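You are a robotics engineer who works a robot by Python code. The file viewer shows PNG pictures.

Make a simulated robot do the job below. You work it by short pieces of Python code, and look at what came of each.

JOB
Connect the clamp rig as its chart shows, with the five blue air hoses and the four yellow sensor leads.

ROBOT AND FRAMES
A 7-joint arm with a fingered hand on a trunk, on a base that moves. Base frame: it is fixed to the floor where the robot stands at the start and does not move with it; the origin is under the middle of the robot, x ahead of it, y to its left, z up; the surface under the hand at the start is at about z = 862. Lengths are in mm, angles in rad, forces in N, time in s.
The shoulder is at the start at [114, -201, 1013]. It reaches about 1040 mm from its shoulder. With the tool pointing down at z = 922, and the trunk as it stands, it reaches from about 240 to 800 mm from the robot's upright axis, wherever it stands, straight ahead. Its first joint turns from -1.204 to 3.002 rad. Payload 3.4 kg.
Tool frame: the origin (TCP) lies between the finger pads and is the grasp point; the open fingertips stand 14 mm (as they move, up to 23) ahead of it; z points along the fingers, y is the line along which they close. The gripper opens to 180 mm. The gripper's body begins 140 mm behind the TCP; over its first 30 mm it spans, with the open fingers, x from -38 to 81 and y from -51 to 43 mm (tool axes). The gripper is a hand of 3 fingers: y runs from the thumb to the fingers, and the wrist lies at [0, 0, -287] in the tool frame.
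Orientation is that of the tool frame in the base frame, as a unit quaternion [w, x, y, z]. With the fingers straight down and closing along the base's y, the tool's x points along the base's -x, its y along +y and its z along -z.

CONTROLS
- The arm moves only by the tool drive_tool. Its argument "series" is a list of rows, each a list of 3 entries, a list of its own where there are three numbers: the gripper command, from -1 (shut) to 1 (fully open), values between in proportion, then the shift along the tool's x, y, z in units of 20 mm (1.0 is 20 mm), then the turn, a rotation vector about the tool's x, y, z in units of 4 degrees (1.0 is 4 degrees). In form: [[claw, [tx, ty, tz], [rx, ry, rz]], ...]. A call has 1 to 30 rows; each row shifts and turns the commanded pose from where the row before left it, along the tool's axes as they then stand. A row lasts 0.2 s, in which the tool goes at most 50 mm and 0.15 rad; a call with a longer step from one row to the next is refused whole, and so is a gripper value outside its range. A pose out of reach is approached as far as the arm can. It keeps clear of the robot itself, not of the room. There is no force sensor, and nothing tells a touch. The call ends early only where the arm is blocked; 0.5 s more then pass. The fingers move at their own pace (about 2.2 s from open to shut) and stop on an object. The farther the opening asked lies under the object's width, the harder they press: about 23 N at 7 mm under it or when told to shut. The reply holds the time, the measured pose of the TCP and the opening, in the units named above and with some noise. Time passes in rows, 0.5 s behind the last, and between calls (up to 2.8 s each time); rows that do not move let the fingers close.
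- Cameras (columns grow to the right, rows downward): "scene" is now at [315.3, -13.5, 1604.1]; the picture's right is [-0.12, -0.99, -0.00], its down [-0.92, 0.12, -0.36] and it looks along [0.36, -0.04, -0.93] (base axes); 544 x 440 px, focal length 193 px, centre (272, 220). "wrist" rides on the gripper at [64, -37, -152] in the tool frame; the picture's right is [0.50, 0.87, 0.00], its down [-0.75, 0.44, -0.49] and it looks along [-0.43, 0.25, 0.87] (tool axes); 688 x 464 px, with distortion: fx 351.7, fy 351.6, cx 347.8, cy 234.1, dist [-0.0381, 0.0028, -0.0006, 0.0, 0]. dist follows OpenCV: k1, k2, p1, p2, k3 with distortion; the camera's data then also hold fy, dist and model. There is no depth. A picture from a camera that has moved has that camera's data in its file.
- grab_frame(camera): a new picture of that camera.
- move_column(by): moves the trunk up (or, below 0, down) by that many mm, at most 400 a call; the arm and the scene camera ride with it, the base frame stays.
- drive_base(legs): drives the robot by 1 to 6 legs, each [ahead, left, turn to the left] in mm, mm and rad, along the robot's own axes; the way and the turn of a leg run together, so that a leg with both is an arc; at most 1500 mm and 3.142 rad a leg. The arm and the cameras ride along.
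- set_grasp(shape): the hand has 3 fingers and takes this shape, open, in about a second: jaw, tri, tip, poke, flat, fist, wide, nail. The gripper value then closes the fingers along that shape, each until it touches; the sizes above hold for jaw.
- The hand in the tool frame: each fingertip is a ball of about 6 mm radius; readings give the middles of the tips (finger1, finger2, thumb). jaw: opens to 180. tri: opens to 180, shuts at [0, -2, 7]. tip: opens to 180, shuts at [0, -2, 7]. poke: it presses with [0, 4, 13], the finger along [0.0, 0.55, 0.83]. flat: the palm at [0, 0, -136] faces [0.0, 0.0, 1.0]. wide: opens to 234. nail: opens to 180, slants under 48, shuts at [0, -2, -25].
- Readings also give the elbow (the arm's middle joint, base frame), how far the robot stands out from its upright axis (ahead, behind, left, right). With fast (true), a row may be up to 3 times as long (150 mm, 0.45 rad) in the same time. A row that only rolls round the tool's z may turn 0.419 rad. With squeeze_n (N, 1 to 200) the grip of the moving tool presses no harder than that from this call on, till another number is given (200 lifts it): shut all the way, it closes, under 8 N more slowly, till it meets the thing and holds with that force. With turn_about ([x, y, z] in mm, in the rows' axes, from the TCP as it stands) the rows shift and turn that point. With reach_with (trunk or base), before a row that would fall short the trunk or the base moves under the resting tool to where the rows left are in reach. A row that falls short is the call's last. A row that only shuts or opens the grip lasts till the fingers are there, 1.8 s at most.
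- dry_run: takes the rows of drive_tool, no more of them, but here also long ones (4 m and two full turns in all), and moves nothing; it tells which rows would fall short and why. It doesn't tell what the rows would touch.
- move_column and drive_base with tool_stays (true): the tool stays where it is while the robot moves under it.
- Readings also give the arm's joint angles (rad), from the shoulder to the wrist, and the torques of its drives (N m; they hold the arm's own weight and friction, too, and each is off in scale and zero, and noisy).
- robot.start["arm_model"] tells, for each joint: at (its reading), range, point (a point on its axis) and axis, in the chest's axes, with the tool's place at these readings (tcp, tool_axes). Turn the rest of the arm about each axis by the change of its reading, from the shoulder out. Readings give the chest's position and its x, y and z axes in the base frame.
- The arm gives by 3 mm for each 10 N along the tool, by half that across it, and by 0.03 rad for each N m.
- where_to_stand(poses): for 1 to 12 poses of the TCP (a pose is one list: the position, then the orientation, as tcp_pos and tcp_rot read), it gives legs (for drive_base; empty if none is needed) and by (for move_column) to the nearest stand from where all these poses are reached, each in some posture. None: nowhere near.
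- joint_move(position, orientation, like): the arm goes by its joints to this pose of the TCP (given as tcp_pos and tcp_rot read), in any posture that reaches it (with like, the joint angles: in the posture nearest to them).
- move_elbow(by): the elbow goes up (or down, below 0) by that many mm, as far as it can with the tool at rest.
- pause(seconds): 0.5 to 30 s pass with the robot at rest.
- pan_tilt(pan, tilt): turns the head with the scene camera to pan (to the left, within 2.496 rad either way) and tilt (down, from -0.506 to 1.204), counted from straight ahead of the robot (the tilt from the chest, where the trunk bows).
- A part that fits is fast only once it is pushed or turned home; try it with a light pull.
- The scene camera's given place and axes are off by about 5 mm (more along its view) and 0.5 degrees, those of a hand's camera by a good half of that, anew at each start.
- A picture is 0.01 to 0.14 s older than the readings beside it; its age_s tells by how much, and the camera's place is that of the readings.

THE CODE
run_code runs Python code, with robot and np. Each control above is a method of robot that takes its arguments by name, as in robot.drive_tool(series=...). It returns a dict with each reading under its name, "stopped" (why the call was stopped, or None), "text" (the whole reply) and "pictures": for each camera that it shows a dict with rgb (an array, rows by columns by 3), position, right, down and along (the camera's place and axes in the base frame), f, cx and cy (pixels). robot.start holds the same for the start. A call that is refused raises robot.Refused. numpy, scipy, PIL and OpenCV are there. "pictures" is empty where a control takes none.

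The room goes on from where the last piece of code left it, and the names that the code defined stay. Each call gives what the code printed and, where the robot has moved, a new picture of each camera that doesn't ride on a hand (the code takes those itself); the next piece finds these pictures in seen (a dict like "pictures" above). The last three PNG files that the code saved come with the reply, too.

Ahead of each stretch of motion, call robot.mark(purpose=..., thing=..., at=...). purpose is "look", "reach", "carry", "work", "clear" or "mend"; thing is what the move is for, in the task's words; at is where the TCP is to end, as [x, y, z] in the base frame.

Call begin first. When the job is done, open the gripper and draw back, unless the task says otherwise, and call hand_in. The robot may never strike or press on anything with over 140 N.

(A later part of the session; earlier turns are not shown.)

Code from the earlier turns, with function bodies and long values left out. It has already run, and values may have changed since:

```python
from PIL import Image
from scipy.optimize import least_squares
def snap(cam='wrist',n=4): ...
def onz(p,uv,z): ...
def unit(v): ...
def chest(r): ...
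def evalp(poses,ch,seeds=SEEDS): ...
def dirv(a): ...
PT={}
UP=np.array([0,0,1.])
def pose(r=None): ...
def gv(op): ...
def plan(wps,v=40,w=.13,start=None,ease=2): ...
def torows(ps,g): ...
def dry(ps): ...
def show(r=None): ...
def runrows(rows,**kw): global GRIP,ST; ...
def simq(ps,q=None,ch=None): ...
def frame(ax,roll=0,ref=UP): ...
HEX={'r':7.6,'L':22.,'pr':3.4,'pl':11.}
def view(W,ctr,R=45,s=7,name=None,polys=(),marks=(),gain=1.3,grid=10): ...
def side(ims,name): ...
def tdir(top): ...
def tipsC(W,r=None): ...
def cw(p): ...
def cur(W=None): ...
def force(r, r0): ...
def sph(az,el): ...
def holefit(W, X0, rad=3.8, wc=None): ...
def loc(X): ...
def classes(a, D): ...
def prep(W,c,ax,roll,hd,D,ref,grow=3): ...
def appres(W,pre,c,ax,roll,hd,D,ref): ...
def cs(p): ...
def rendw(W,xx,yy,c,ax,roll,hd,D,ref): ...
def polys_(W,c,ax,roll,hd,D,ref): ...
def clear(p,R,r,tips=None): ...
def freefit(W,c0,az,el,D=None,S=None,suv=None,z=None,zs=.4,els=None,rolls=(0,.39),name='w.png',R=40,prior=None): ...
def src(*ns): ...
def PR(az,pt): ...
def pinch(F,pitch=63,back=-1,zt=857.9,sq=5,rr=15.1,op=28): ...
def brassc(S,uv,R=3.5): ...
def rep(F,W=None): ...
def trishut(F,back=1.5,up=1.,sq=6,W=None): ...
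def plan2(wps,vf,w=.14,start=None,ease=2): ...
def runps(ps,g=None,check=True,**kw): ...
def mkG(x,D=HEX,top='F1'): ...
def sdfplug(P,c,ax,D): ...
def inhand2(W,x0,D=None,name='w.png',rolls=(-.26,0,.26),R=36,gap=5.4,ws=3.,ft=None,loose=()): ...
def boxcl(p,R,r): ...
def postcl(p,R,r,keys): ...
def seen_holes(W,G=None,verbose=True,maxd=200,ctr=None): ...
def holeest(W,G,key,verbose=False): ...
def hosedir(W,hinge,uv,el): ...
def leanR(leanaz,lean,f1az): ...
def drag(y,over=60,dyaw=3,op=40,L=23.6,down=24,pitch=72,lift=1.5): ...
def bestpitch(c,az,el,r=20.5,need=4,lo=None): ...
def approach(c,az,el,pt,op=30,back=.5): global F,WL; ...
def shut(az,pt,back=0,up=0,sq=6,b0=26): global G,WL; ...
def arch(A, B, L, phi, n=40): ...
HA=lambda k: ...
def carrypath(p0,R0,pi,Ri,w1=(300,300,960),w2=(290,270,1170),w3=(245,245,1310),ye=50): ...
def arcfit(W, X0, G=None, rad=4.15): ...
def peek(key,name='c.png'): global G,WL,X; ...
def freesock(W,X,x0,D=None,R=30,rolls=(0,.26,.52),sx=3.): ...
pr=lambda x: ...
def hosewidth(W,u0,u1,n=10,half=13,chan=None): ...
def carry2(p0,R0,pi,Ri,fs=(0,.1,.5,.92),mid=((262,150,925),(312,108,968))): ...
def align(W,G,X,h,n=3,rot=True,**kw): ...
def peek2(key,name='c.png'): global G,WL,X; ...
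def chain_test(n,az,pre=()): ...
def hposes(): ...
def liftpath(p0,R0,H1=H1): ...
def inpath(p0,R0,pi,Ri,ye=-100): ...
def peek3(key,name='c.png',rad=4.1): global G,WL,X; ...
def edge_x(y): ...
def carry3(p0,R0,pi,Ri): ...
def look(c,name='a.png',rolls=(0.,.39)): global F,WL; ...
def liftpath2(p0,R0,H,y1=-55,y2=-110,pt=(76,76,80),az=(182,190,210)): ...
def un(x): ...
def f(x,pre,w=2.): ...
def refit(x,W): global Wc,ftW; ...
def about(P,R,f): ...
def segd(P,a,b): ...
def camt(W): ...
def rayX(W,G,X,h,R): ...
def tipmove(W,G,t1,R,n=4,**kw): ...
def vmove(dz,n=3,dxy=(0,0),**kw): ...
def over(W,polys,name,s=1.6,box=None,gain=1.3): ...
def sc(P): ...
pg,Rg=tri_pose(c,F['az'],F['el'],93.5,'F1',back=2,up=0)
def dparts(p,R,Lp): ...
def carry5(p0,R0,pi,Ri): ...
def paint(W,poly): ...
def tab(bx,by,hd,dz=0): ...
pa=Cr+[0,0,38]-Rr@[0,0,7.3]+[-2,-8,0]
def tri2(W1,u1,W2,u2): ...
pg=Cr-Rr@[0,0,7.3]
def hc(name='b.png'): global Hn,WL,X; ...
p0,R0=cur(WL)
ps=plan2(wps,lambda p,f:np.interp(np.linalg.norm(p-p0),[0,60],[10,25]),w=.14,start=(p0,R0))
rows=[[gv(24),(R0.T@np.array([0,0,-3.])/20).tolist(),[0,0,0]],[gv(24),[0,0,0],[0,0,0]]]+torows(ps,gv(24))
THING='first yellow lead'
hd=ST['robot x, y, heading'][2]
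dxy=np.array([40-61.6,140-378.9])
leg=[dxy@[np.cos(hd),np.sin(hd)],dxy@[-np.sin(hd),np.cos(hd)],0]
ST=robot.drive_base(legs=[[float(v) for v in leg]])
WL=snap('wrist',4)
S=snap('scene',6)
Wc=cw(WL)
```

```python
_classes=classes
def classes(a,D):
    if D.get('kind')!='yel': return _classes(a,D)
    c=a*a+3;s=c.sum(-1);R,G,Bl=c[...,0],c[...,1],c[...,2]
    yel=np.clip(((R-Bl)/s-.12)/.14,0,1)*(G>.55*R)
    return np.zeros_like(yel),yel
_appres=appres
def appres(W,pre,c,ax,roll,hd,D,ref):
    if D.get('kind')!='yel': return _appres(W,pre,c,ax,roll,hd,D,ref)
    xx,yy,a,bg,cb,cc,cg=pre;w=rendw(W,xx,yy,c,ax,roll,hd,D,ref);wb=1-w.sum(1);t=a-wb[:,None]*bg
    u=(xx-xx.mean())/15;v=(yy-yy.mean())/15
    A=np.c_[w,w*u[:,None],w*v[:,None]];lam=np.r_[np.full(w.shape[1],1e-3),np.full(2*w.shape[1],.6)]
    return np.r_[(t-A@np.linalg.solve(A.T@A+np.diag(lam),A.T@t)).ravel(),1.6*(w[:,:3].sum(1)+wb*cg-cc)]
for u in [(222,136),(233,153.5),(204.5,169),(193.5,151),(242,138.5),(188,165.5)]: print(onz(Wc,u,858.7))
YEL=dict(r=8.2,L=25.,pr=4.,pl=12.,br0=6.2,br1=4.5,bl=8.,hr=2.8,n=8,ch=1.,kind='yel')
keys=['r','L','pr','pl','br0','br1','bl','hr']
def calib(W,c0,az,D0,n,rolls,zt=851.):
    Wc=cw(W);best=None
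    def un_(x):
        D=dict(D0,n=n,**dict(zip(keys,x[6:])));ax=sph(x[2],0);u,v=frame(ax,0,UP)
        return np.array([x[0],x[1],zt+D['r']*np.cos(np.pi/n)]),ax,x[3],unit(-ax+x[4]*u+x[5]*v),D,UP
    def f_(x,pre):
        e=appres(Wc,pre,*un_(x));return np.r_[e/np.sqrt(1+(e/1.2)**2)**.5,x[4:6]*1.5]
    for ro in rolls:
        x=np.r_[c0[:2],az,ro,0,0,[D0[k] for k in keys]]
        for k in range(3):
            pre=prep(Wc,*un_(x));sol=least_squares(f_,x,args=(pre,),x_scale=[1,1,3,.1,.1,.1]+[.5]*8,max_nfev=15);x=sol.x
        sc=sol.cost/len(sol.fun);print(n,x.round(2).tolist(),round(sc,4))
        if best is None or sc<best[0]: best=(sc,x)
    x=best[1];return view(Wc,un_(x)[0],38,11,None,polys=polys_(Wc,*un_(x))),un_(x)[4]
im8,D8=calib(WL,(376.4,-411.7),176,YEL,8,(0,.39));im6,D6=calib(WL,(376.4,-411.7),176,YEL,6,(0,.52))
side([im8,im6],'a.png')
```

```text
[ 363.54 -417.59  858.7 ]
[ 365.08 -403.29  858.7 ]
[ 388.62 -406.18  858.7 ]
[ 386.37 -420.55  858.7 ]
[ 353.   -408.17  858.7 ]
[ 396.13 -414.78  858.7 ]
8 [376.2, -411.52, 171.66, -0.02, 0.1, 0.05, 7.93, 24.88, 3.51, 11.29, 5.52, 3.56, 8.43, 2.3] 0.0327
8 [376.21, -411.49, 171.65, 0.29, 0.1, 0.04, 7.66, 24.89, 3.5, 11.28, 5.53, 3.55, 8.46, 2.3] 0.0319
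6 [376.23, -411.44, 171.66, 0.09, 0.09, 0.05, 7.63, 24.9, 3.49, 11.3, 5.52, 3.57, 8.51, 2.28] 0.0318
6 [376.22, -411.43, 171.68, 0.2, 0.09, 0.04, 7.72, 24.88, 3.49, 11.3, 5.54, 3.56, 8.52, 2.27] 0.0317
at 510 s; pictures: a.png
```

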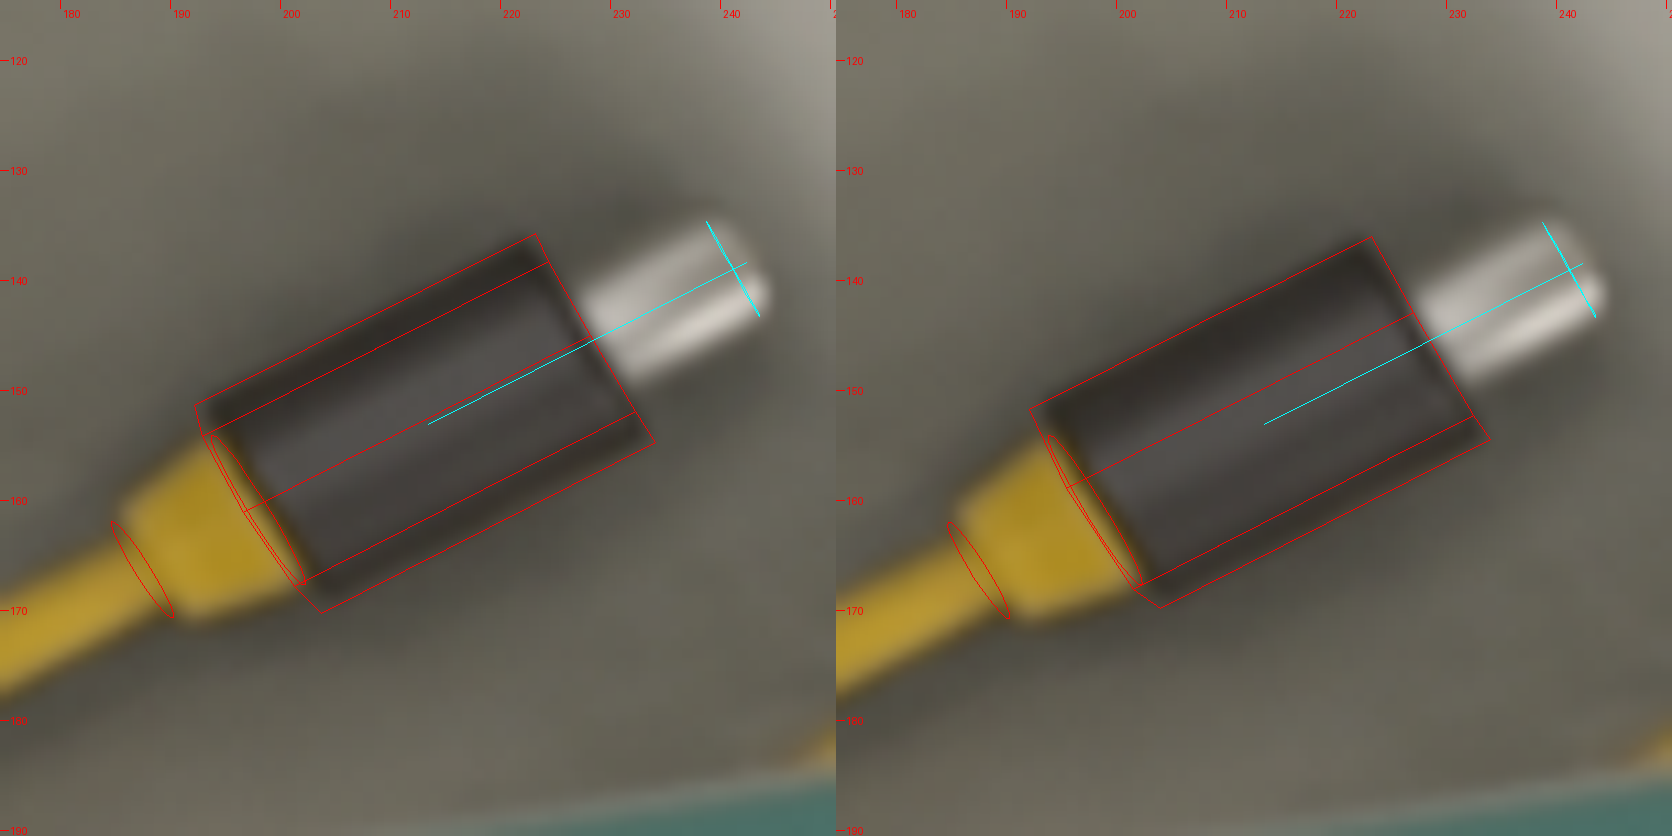

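```python
YEL=dict(r=7.35,L=24.,pr=3.7,pl=11.7,br0=5.6,br1=3.8,bl=8.1,hr=2.45,n=16,ch=1.,kind='yel')
c0=onz(Wc,(335,195),858.3);print(c0)
F=freefit(WL,c0,174,0,D=YEL,z=858.3,els=1.5,name='a.png',R=30);print(F['c'],F['az'])
def ypose(c,az,pitch,s1=-3.5,r1=20.,z1=871.3):
    R=PR(az,pitch);t=np.r_[np.array(c[:2])+s1*dirv(az),z1]
    return t-R@(tdir('F1')*r1+[0,0,7.3]),R
p0,R0=cur(WL);pg,Rg=ypose(F['c'],F['az'],62.2);pg2,Rg2=ypose(F['c'],F['az'],53);pa=pg+[0,0,32]
print(pg,pg2,clear(pg,Rg,20),clear(pg2,Rg2,7.5))
ps=plan2([(pa,Rg)],lambda p,f:np.interp(np.linalg.norm(p-pa),[0,60],[12,22]),start=(p0,R0))
print(dry(ps+[(pg,Rg),(pg2,Rg2)])[:300]);print(simq(ps+[(pg,Rg),(pg2,Rg2)])[-1])
```

```text
[ 319.24 -328.98  858.3 ]
  fit [322.3, -330.37, 858.3, 174.27, 0.11, 1.82, -0.01, -0.02] 0.0522
[ 322.3  -330.37  858.3 ] 174.26961478684015
Traceback (most recent call last):
  File "code356", line 7, in <module>
    p0,R0=cur(WL);pg,Rg=ypose(F['c'],F['az'],62.2);pg2,Rg2=ypose(F['c'],F['az'],53);pa=pg+[0,0,32]
                        ~~~~~^^^^^^^^^^^^^^^^^^^^^
  File "code356", line 5, in ypose
    R=PR(az,pitch);t=np.r_[np.array(c[:2])+s1*dirv(az),z1]
                                           ~~^~~~~~~~~
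TypeError: can't multiply sequence by non-int of type 'float'
at 510 s; pictures: a.png
```

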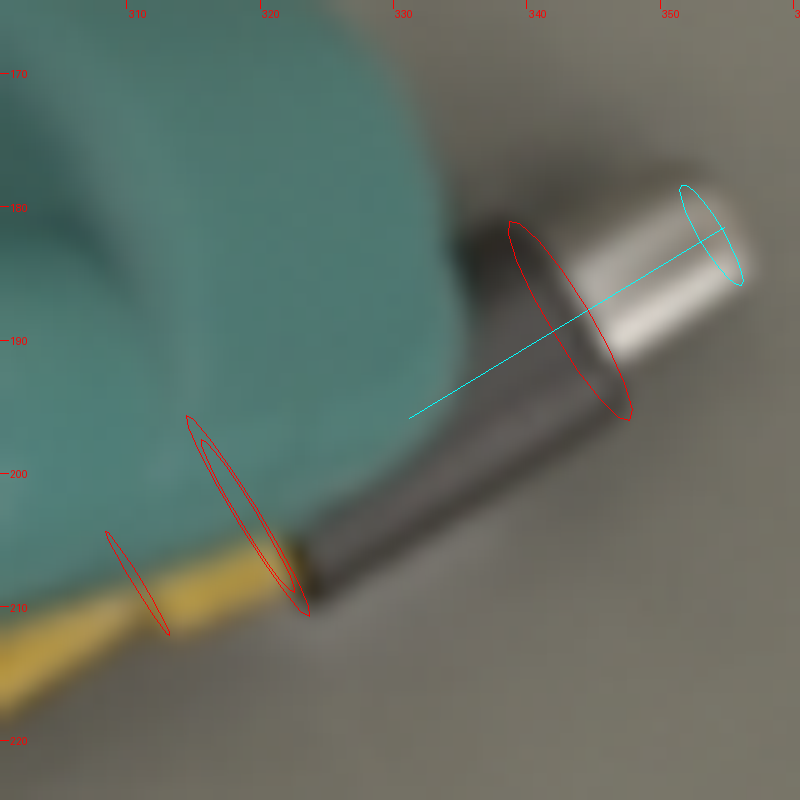

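```python
def ypose(c,az,pitch,s1=-3.5,r1=20.,z1=871.3):
    R=PR(az,pitch);t=np.r_[np.array(c[:2])+s1*np.array(dirv(az)),z1]
    return t-R@(tdir('F1')*r1+[0,0,7.3]),R
p0,R0=cur(WL);pg,Rg=ypose(F['c'],F['az'],62.2);pg2,Rg2=ypose(F['c'],F['az'],53);pa=pg+[0,0,32]
print(pg,pg2,clear(pg,Rg,20),clear(pg2,Rg2,7.5))
ps=plan2([(pa,Rg)],lambda p,f:np.interp(np.linalg.norm(p-pa),[0,60],[12,22]),start=(p0,R0))
print(dry(ps+[(pg,Rg),(pg2,Rg2)])[:300]);print(simq(ps+[(pg,Rg),(pg2,Rg2)])[-1])
```

```text
[ 346.78 -332.83  868.43] [ 346.05 -332.75  865.09] {'table': 0.1} {'table': -0.2}
every row is in reach
fingertips at the last pose, as now bent (base frame): [[327.0, -331.0, 871.0], [351.0, -316.0, 854.0], [347.0, -349.0, 854.0]]
(array([-0.76,  1.85,  0.08,  1.52, -1.15,  1.51,  1.19]), np.float64(5.824717144355189e-13), array([ 239.17, -409.76, 1309.69]))
at 510 s; pictures: scene
```

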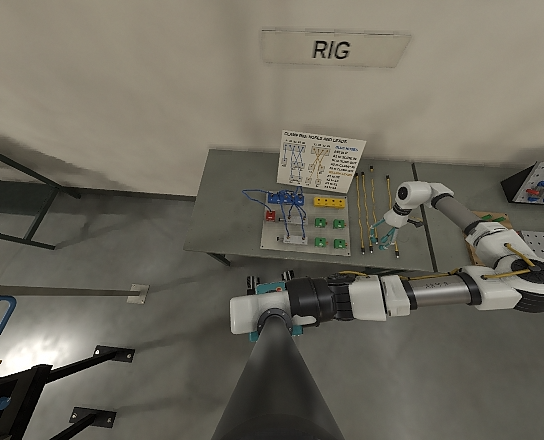

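```python
robot.mark(purpose='reach',thing='near plug of the first yellow lead',at=pg2.round().tolist())
runps(ps,g=gv(26.5),check=False)
WL=snap('wrist',4);F=freefit(WL,F['c'],F['az'],0,D=YEL,z=858.3,els=1.5,name=None,R=40);print(F['c'],F['az'])
F2_=freefit(WL,F['c'],F['az'],0,D=YEL,name=None,R=40)
side([F['im'],view(cw(WL),(335,205),100,4,None,gain=1.5)],'a.png')
```

```text
t 512.2 tcp [346.6, -332.3, 902.5] open 26.0 tips [[16.4, 8.5, 7.2], [-17.4, 10.0, 7.1], [0.4, -19.2, 6.9]] 
  q [0.066, 1.754, -0.501, 1.702, -1.314, 1.564, 1.292] tq [8.67, 21.78, 8.88, -1.64, 0.65, 0.65, -0.07] elbow [168.5, -427.1, 1315.0] stop None
  rows 7 err [-0.18  0.53  2.07] [-0.13  0.14 -0.08]
  fit [321.31, -331.93, 858.26, 173.81, -1.35, -0.45, 0.02, 0.04] 0.0963
[ 321.31 -331.93  858.26] 173.8131377145434
  fit [322.71, -333.14, 861.36, 172.42, -5.25, -0.08, 0.01, 0.03] 0.0946
at 512 s; pictures: scene, a.png
```

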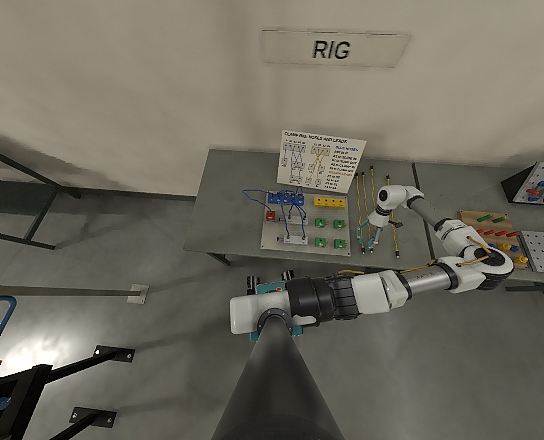

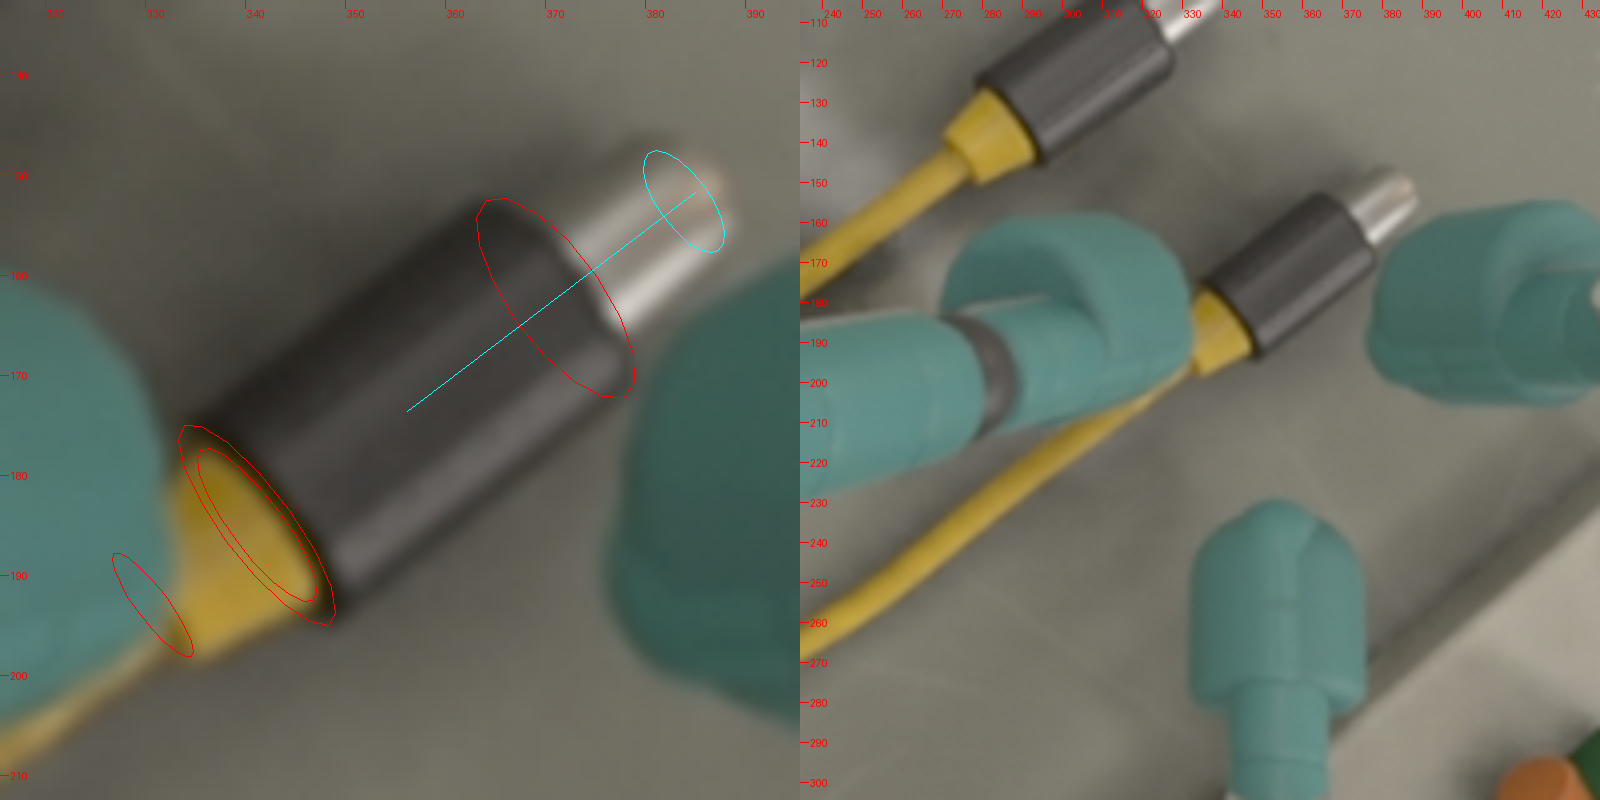

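```python
YEL=dict(HEX,pr=4.1,hr=2.45,br0=5.6,br1=3.8,kind='yel')
F=freefit(WL,F['c'],F['az'],0,D=YEL,z=858.2,els=1.5,name=None,R=40);print(F['c'],F['az'])
F2_=freefit(WL,F['c'],F['az'],0,D=YEL,name=None,R=40)
p0,R0=cur(WL);pg,Rg=ypose(F['c'],F['az'],62.2);pg2,Rg2=ypose(F['c'],F['az'],53);Rh=ST
ps=plan([(pg+[0,0,10],Rg),(pg,Rg)],v=13,start=(p0,R0),ease=1);runps(ps,g=gv(26.5),check=False,squeeze_n=3)
W1=snap('wrist',3);print(tipsC(W1),force(ST,Rh))
side([F['im'],view(cw(W1),(345,210),67,6,None,gain=1.5)],'a.png')
```

```text
fit [321.3, -331.91, 858.15, 174.73, -0.8, 0.17, -0.0, -0.01] 0.0448
  fit [321.3, -331.91, 858.15, 174.73, -0.81, 0.17, -0.0, -0.01] 0.0448
[ 321.3  -331.91  858.15] 174.72870727350715
  fit [321.21, -331.73, 857.67, 174.58, -1.28, 0.17, -0.0, -0.01] 0.0445
  fit [321.4, -331.91, 858.13, 174.41, -1.68, 0.17, -0.0, -0.01] 0.0446
t 513.3 tcp [344.2, -333.7, 868.7] open 25.9 tips [[17.4, 9.4, 6.9], [-17.4, 10.0, 7.1], [0.4, -19.2, 6.9]] 
  q [0.038, 1.679, -0.49, 1.676, -1.382, 1.557, 1.293] tq [8.06, 19.75, 7.97, -1.29, 0.55, -0.16, -0.14] elbow [167.4, -433.6, 1283.6] stop None
  rows 4 err [-1.6   0.47  0.27] [-0.05  0.24 -0.08]
[[ 324.61 -331.29  871.27]
 [ 352.38 -315.86  857.06]
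 [ 348.65 -349.85  857.68]] [-0.37 -1.3   5.03]
at 514 s; pictures: scene, a.png
```

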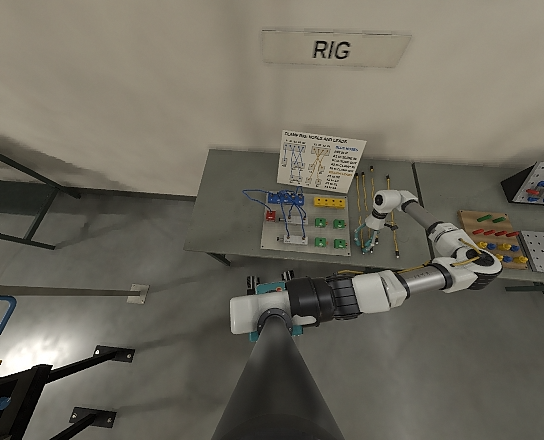

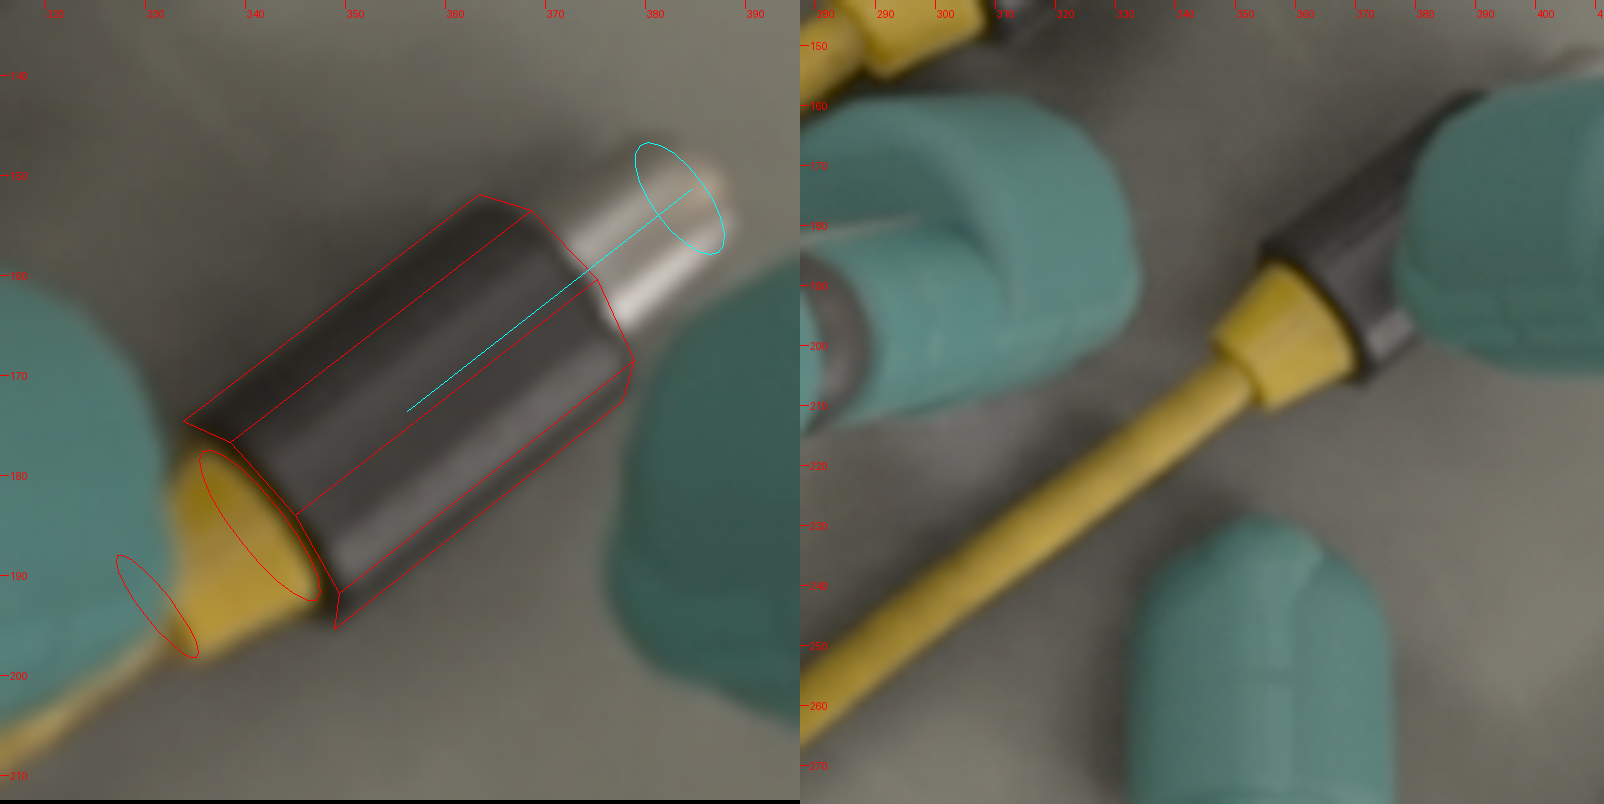

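```python
pts=[62.2,60.3,58,55.5,53];ps=[ypose(F['c'],F['az'],pt) for pt in pts];ps=[(p_-[0,0,.2*i],R_) for i,(p_,R_) in enumerate(ps)]
rows=torows(ps,[gv(19),gv(12),gv(5),-1])+[[-1,[0,0,0],[0,0,0]]]
runrows(rows,squeeze_n=4);show()
W2=snap('wrist',3);print(tipsC(W2),force(ST,Rh))
view(cw(W2),(350,205),67,6,'a.png',gain=1.5)
```

```text
t 514.8 tcp [344.2, -334.4, 865.4] open 21.9 tips [[15.2, 9.7, 8.0], [-9.6, 6.1, 5.0], [0.5, -12.0, 5.2]] 
  q [0.154, 1.417, -0.396, 1.52, -1.574, 1.929, 1.285] tq [8.91, 19.0, 7.52, 0.35, 0.25, -0.83, -0.13] elbow [179.7, -421.4, 1191.2] stop None
[[ 326.11 -331.62  870.43]
 [ 347.26 -324.37  858.72]
 [ 345.37 -345.01  858.41]] [-1.08 -1.99  6.88]
at 515 s; pictures: scene, a.png
```

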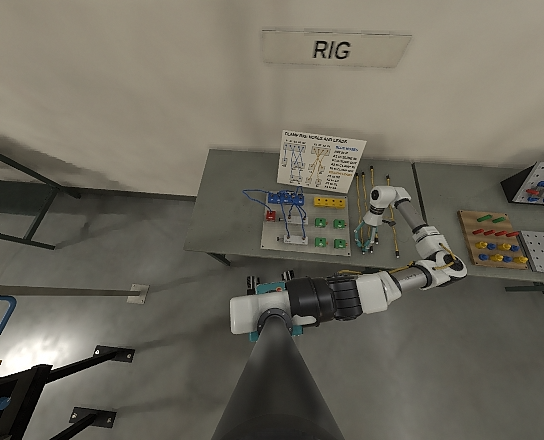

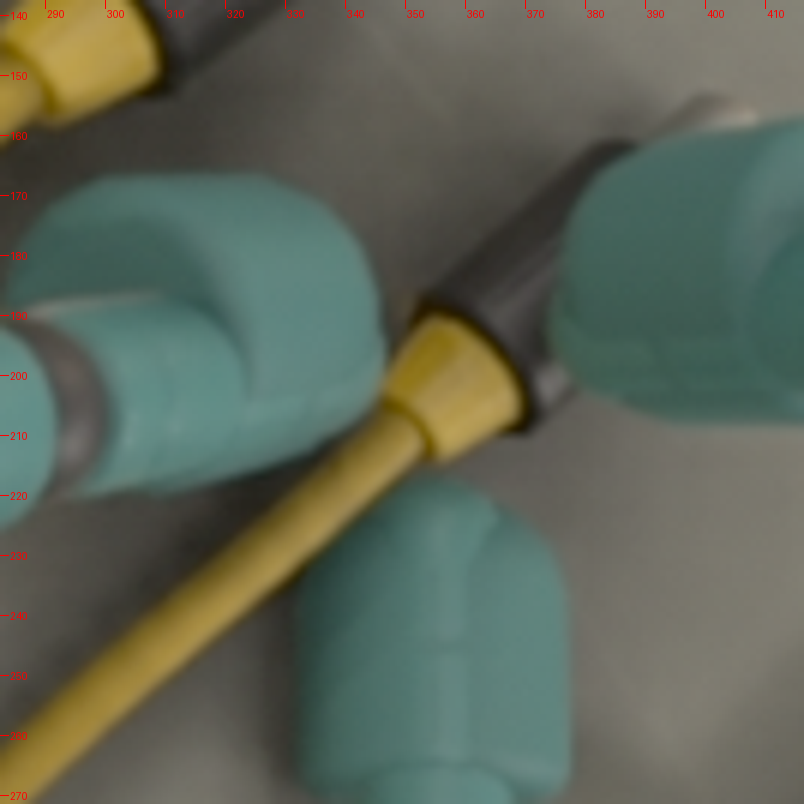

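```python
r_=robot.grab_frame(camera='wrist');print({k:v for k,v in r_.items() if k not in('pictures','text')})
W2=snap('wrist',2);view(cw(W2),(350,205),67,6,'a.png',gain=1.5)
```

```text
{'stopped': None, 'taken': ''}
at 517 s; pictures: a.png
```

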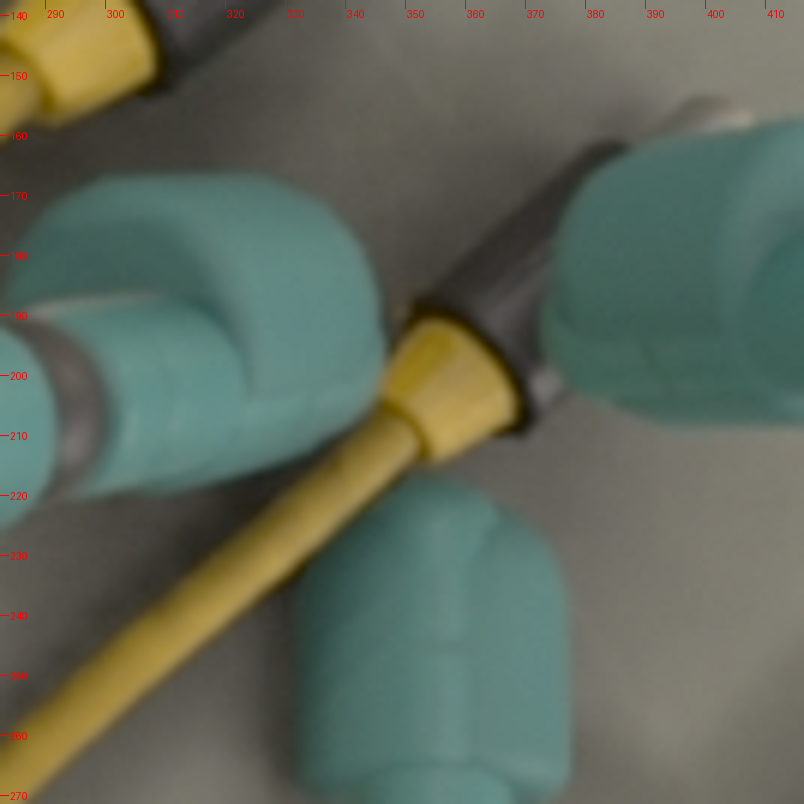

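```python
p,R=pose()
runrows(torows([(p,R),(p+[0,0,.6],R)],-1)+[[-1,[0,0,0],[0,0,0]]],squeeze_n=9);show()
W2=snap('wrist',3);print(tipsC(W2),force(ST,Rh))
view(cw(W2),(350,205),67,6,'a.png',gain=1.5)
```

```text
t 520.1 tcp [345.0, -333.5, 866.5] open 19.1 tips [[14.2, 7.7, 6.7], [-8.0, 4.5, 5.0], [0.0, -10.6, 4.5]] 
  q [0.155, 1.415, -0.396, 1.52, -1.576, 1.93, 1.286] tq [9.74, 19.48, 8.07, -0.13, 0.01, -0.49, -0.15] elbow [179.7, -422.7, 1188.0] stop None
[[ 327.8  -331.46  869.49]
 [ 346.11 -324.86  858.22]
 [ 345.29 -341.93  858.28]] [-1.45 -0.54  5.11]
at 520 s; pictures: scene, a.png
```

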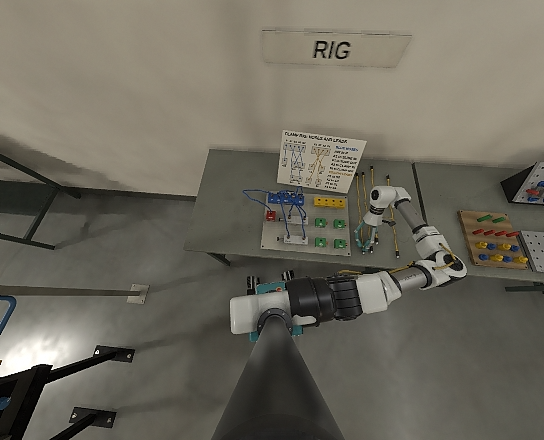

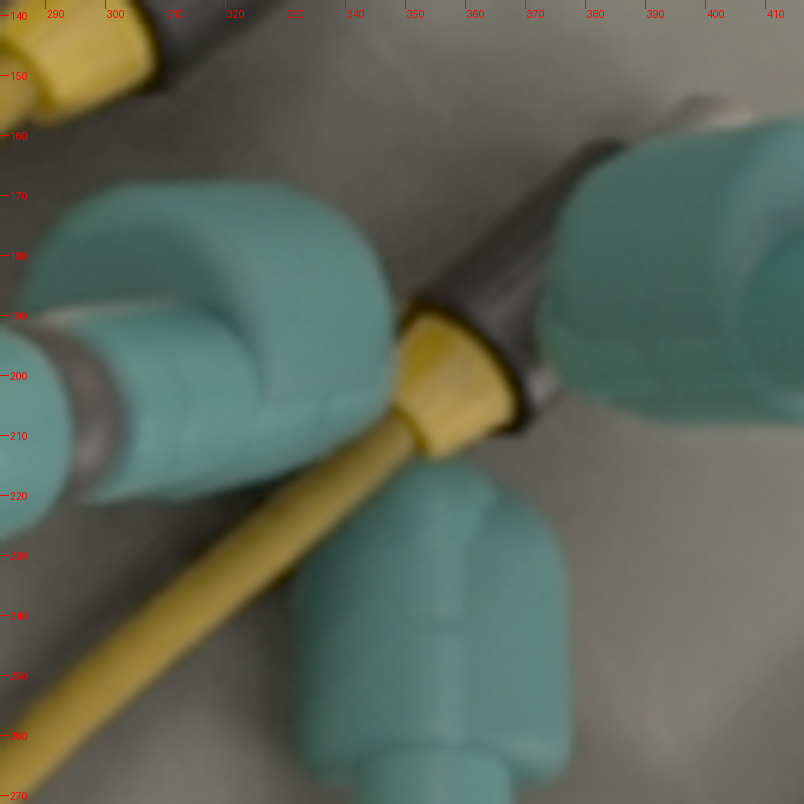

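```python
robot.mark(purpose='carry',thing='first yellow lead, near plug to S4',at=[356,-208,955])
p,R=pose();ps=[(p+[0,0,z],R) for z in (0,1.2,2.6,4.5,8,12)]
runrows(torows(ps,-1));show()
W2=snap('wrist',2);print(tipsC(W2),force(ST,Rh))
view(cw(W2),(350,205),67,6,'a.png',gain=1.5)
```

```text
t 521.6 tcp [344.6, -332.9, 876.1] open 5.1 tips [[6.4, 3.0, 5.5], [-6.3, 3.1, 5.3], [0.2, -7.7, 6.6]] 
  q [0.147, 1.443, -0.389, 1.539, -1.55, 1.925, 1.295] tq [10.75, 22.31, 9.28, 0.01, 0.93, 0.8, -0.19] elbow [177.4, -422.5, 1202.8] stop None
[[ 335.37 -332.34  876.92]
 [ 344.82 -326.78  870.51]
 [ 342.66 -339.23  869.61]] [-0.92 -0.81 -2.36]
at 522 s; pictures: scene, a.png
```

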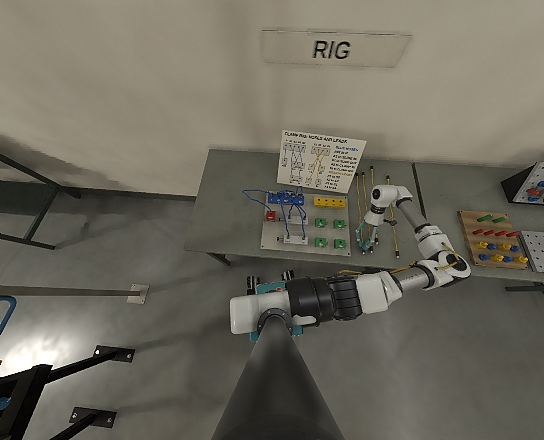

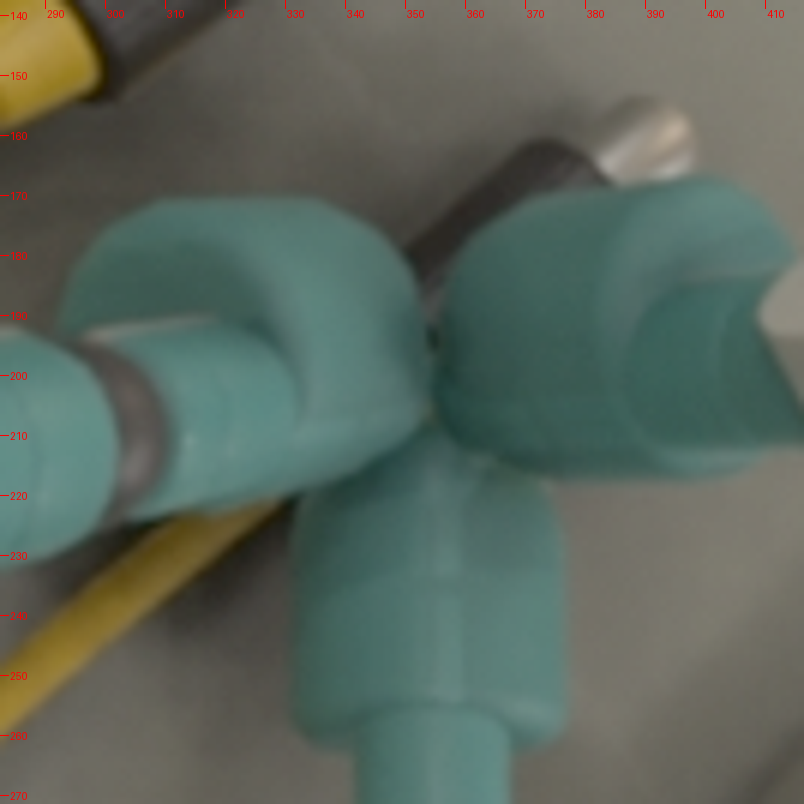

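```python
def cpose(c,az,pitch,sp=-32.5,zt=858.2,r=9.):
    # F2/T tips (at radius r) on either side of the cable, sp from the body's middle
    R=PR(az,pitch);t=np.r_[np.array(c[:2])+sp*np.array(dirv(az)),zt]
    return t-R@(-tdir('F1')*r/2+[0,0,7.]),R
robot.mark(purpose='mend',thing='near plug of the first yellow lead',at=cpose(F['c'],F['az'],53)[0].round().tolist())
p0,R0=cur(W2);pg,Rg=cpose(F['c']+[1.5,0,0],F['az'],53);print(p0,pg)
ps=plan([(pg+[0,0,12],Rg)],v=8,start=(p0,R0),ease=1);runps(ps,g=gv(17),check=False)
WL=snap('wrist',3);F=freefit(WL,F['c']+[1,0,0],F['az'],0,D=YEL,z=858.2,els=1.5,name=None,R=40,rolls=(.17,));print(F['c'],F['az'])
side([F['im'],view(cw(WL),(335,205),100,4,None,gain=1.5)],'a.png')
```

```text
[ 344.41 -332.7   876.76] [ 355.78 -334.95  866.5 ]
t 522.6 tcp [355.5, -335.6, 876.9] open 17.0 tips [[13.3, 7.2, 7.4], [-12.8, 7.5, 7.1], [-0.2, -14.8, 7.1]] 
  q [0.237, 1.407, -0.431, 1.503, -1.588, 1.974, 1.272] tq [11.48, 22.16, 9.2, 0.53, 0.9, 0.61, -0.06] elbow [182.8, -419.1, 1190.1] stop None
  rows 3 err [-0.28 -0.65 -1.6 ] [0.03 0.19 0.26]
  fit [321.37, -331.33, 858.25, 174.87, -0.16, 0.04, -0.23, 0.11] 0.0458
[ 321.37 -331.33  858.25] 174.8732616426023
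at 523 s; pictures: scene, a.png
```

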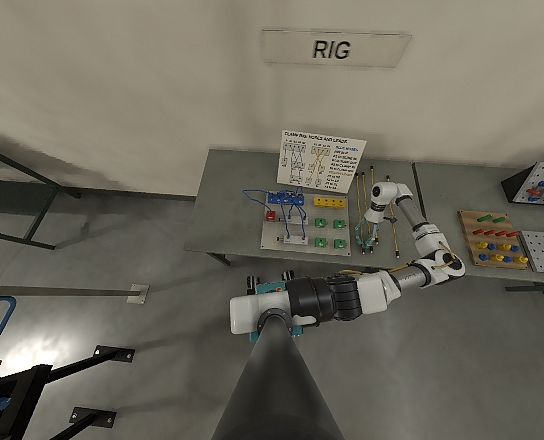

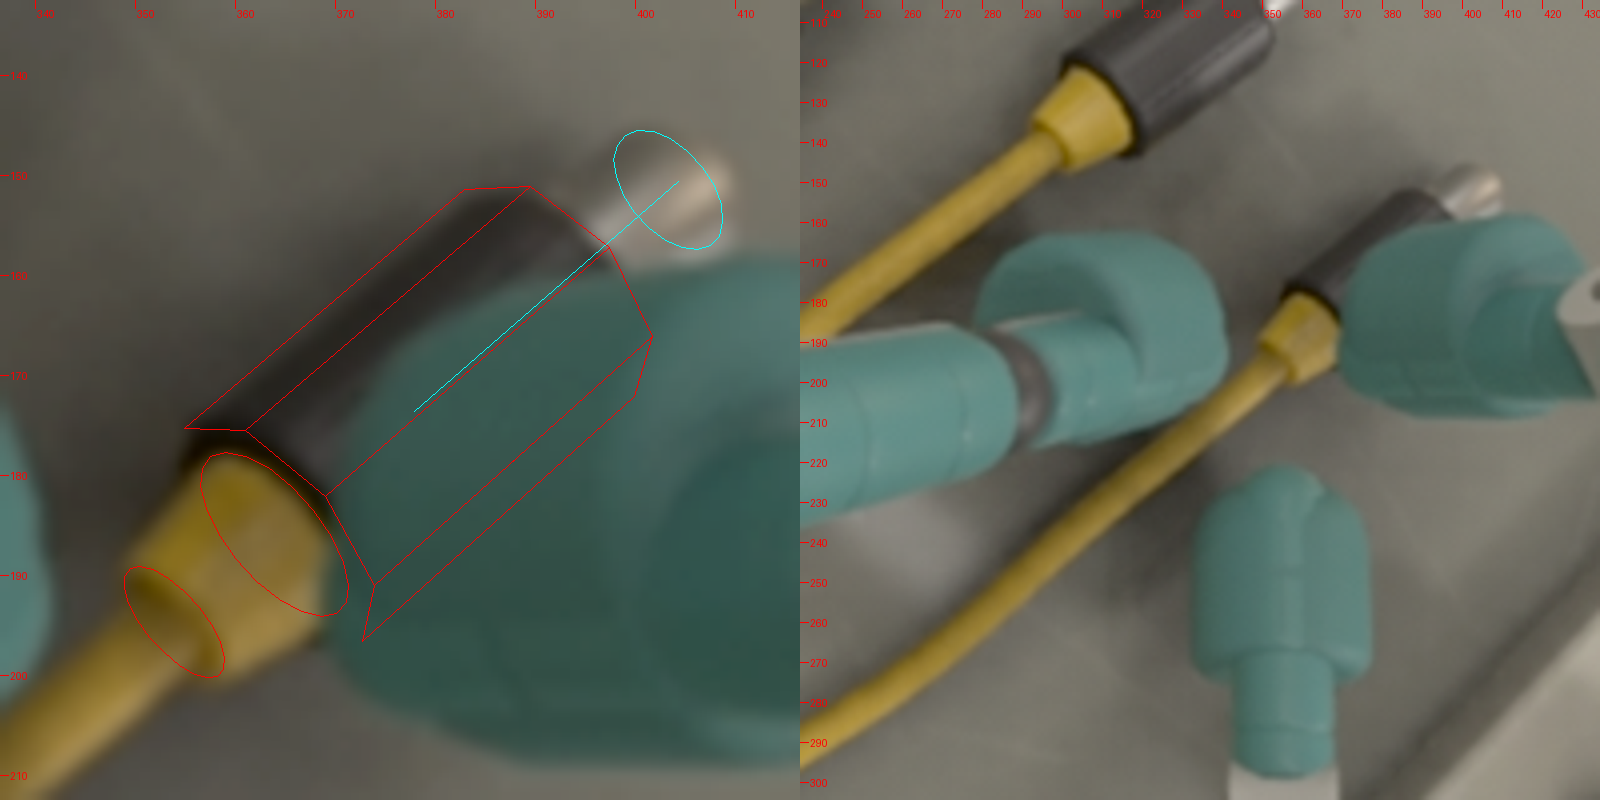

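```python
p0,R0=cur(WL);pg,Rg=cpose(F['c'],F['az'],53,zt=857.9)
ps=[(p0,R0),((p0+pg)/2+[0,0,.5],Rg),(pg+[0,0,1.4],Rg),(pg,Rg)]
rows=torows(ps,[gv(17),gv(17),-1])+[[-1,[0,0,0],[0,0,0]]]
runrows(rows,squeeze_n=10);show()
W2=snap('wrist',2);print(tipsC(W2),force(ST,Rh))
view(cw(W2),(350,205),67,6,'a.png',gain=1.5)
```

```text
t 524.0 tcp [355.1, -332.9, 869.5] open 0.0 tips [[8.9, 5.6, 8.8], [-6.9, 5.9, 7.6], [0.2, -7.0, 8.9]] 
  q [0.265, 1.386, -0.487, 1.477, -1.6, 1.948, 1.271] tq [8.62, 18.75, 6.73, 0.46, 0.31, 0.13, -0.11] elbow [187.3, -420.4, 1189.7] stop None
[[ 341.34 -333.44  867.42]
 [ 353.57 -326.41  860.19]
 [ 351.64 -341.02  858.99]] [ 1.81 -1.86  5.57]
at 524 s; pictures: scene, a.png
```

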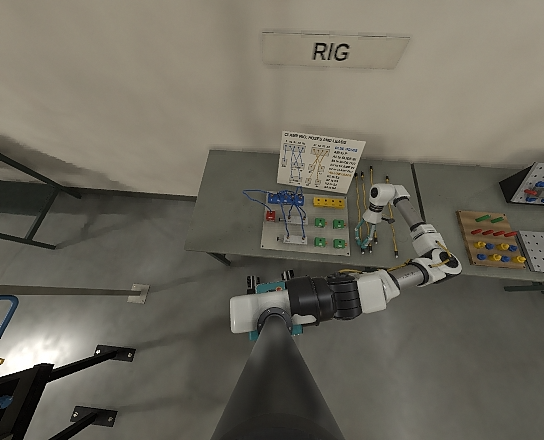

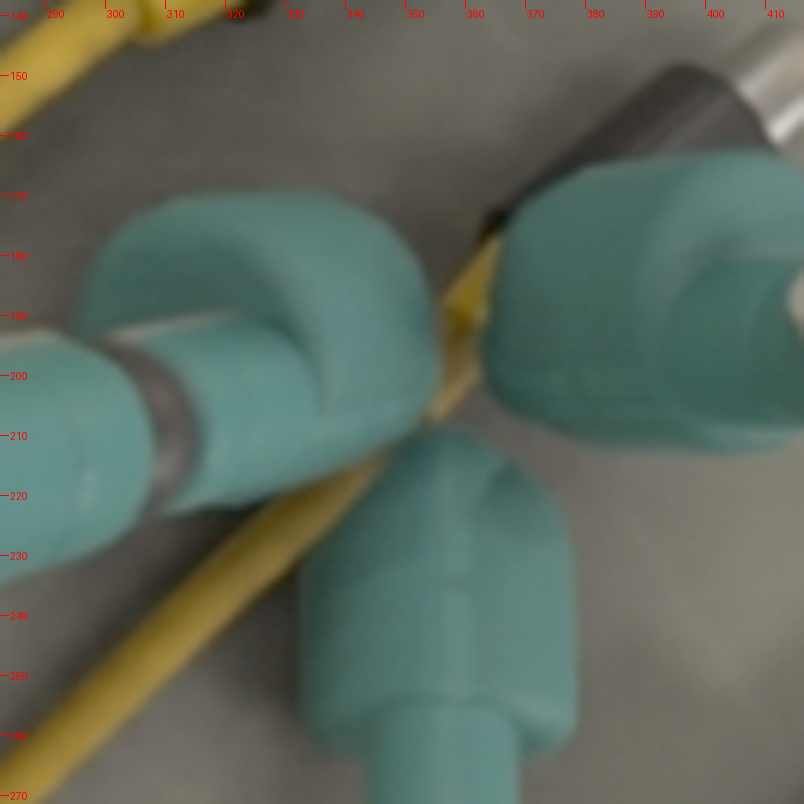

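```python
p,R=pose();ps=[(p+[0,0,z],R) for z in (0,2.5,7,13)]
runrows(torows(ps,-1),squeeze_n=14);show()
W2=snap('wrist',2);print(tipsC(W2),force(ST,Rh))
view(cw(W2),(350,205),67,6,'a.png',gain=1.5)
```

```text
t 525.8 tcp [353.9, -334.5, 879.8] open 0.0 tips [[2.8, 3.6, 7.8], [-5.2, 2.9, 7.1], [-0.2, -3.9, 6.7]] 
  q [0.264, 1.405, -0.48, 1.496, -1.58, 1.953, 1.278] tq [11.26, 21.6, 9.32, 0.1, 0.84, 0.76, -0.08] elbow [185.7, -420.4, 1194.5] stop None
[[ 346.65 -330.92  874.52]
 [ 353.17 -328.11  870.7 ]
 [ 351.88 -336.42  871.55]] [-1.2  -0.82 -2.14]
at 526 s; pictures: scene, a.png
```

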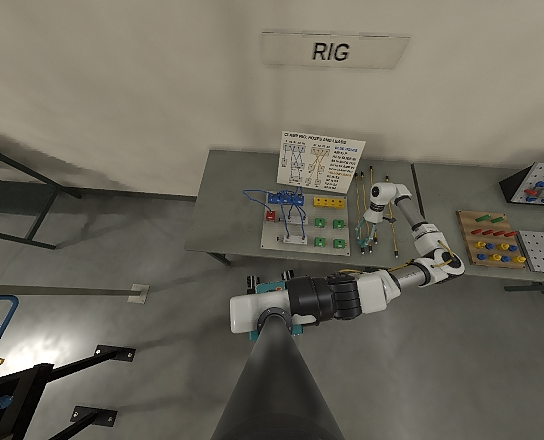

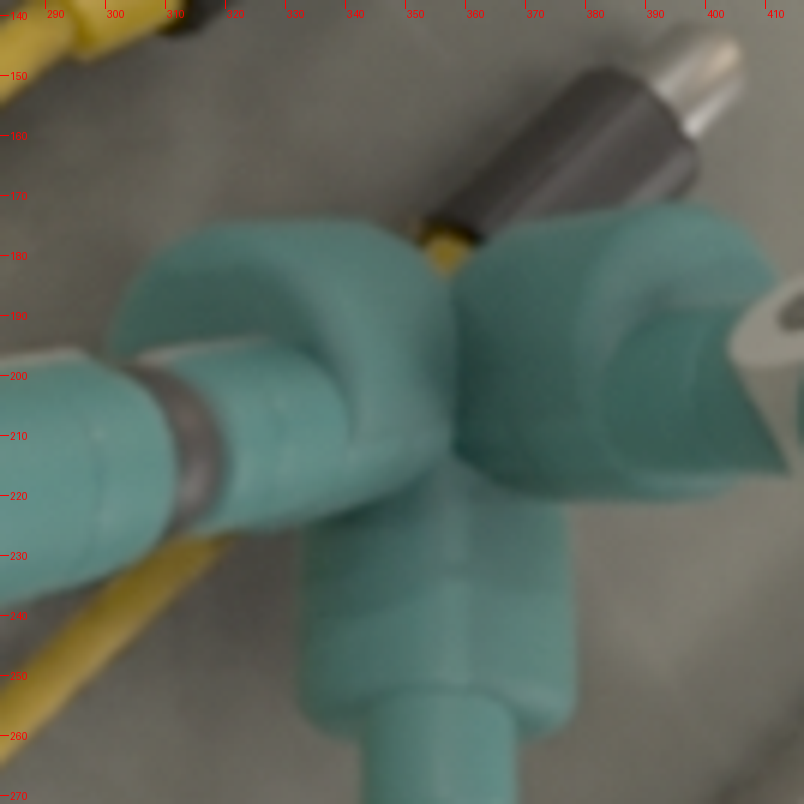

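```python
WL=snap('wrist',3);F=freefit(WL,F['c'],F['az'],0,D=YEL,z=858.2,els=1.5,name='a.png',R=40,rolls=(.1,));print(F['c'],F['az'])
p0,R0=cur(WL)
for pt,sp in ((45,-30),(41,-28)):
    pg,Rg=cpose(F['c'],F['az'],pt,sp=sp,zt=858.5)
    ps=plan([(pg+[0,0,10],Rg),(pg,Rg)],v=8,w=.08,start=(p0,R0),ease=1);print(pt,pg,clear(pg,Rg,9),dry(ps)[:400]);print(evalp([(pg,Rg)],chest(ST)))
```

```text
fit [321.03, -331.24, 858.2, 175.94, 0.02, -0.02, 0.0, 0.0] 0.0451
[ 321.03 -331.24  858.2 ] 175.93698414835023
45 [ 352.72 -333.49  866.63] {'table': 1.1} every row is in reach
fingertips at the last pose, as now bent (base frame): [[344.0, -332.0, 864.0], [350.0, -329.0, 860.0], [349.0, -337.0, 861.0]]
(array([0.16]), array([[-0.99,  2.18, -0.08,  1.39, -0.78,  1.4 ,  0.97]]), array([[ 330.26, -347.85, 1348.81]]))
41 [ 351.28 -333.39  866.49] {'table': 1.1} every row is in reach
fingertips at the last pose, as now bent (base frame): [[342.0, -332.0, 865.0], [348.0, -329.0, 860.0], [347.0, -337.0, 861.0]]
(array([0.09]), array([[ 1.3 ,  1.32, -1.8 ,  1.27, -1.38,  1.91,  1.17]]), array([[ 255.14, -403.58, 1218.64]]))
at 526 s; pictures: scene, a.png
```

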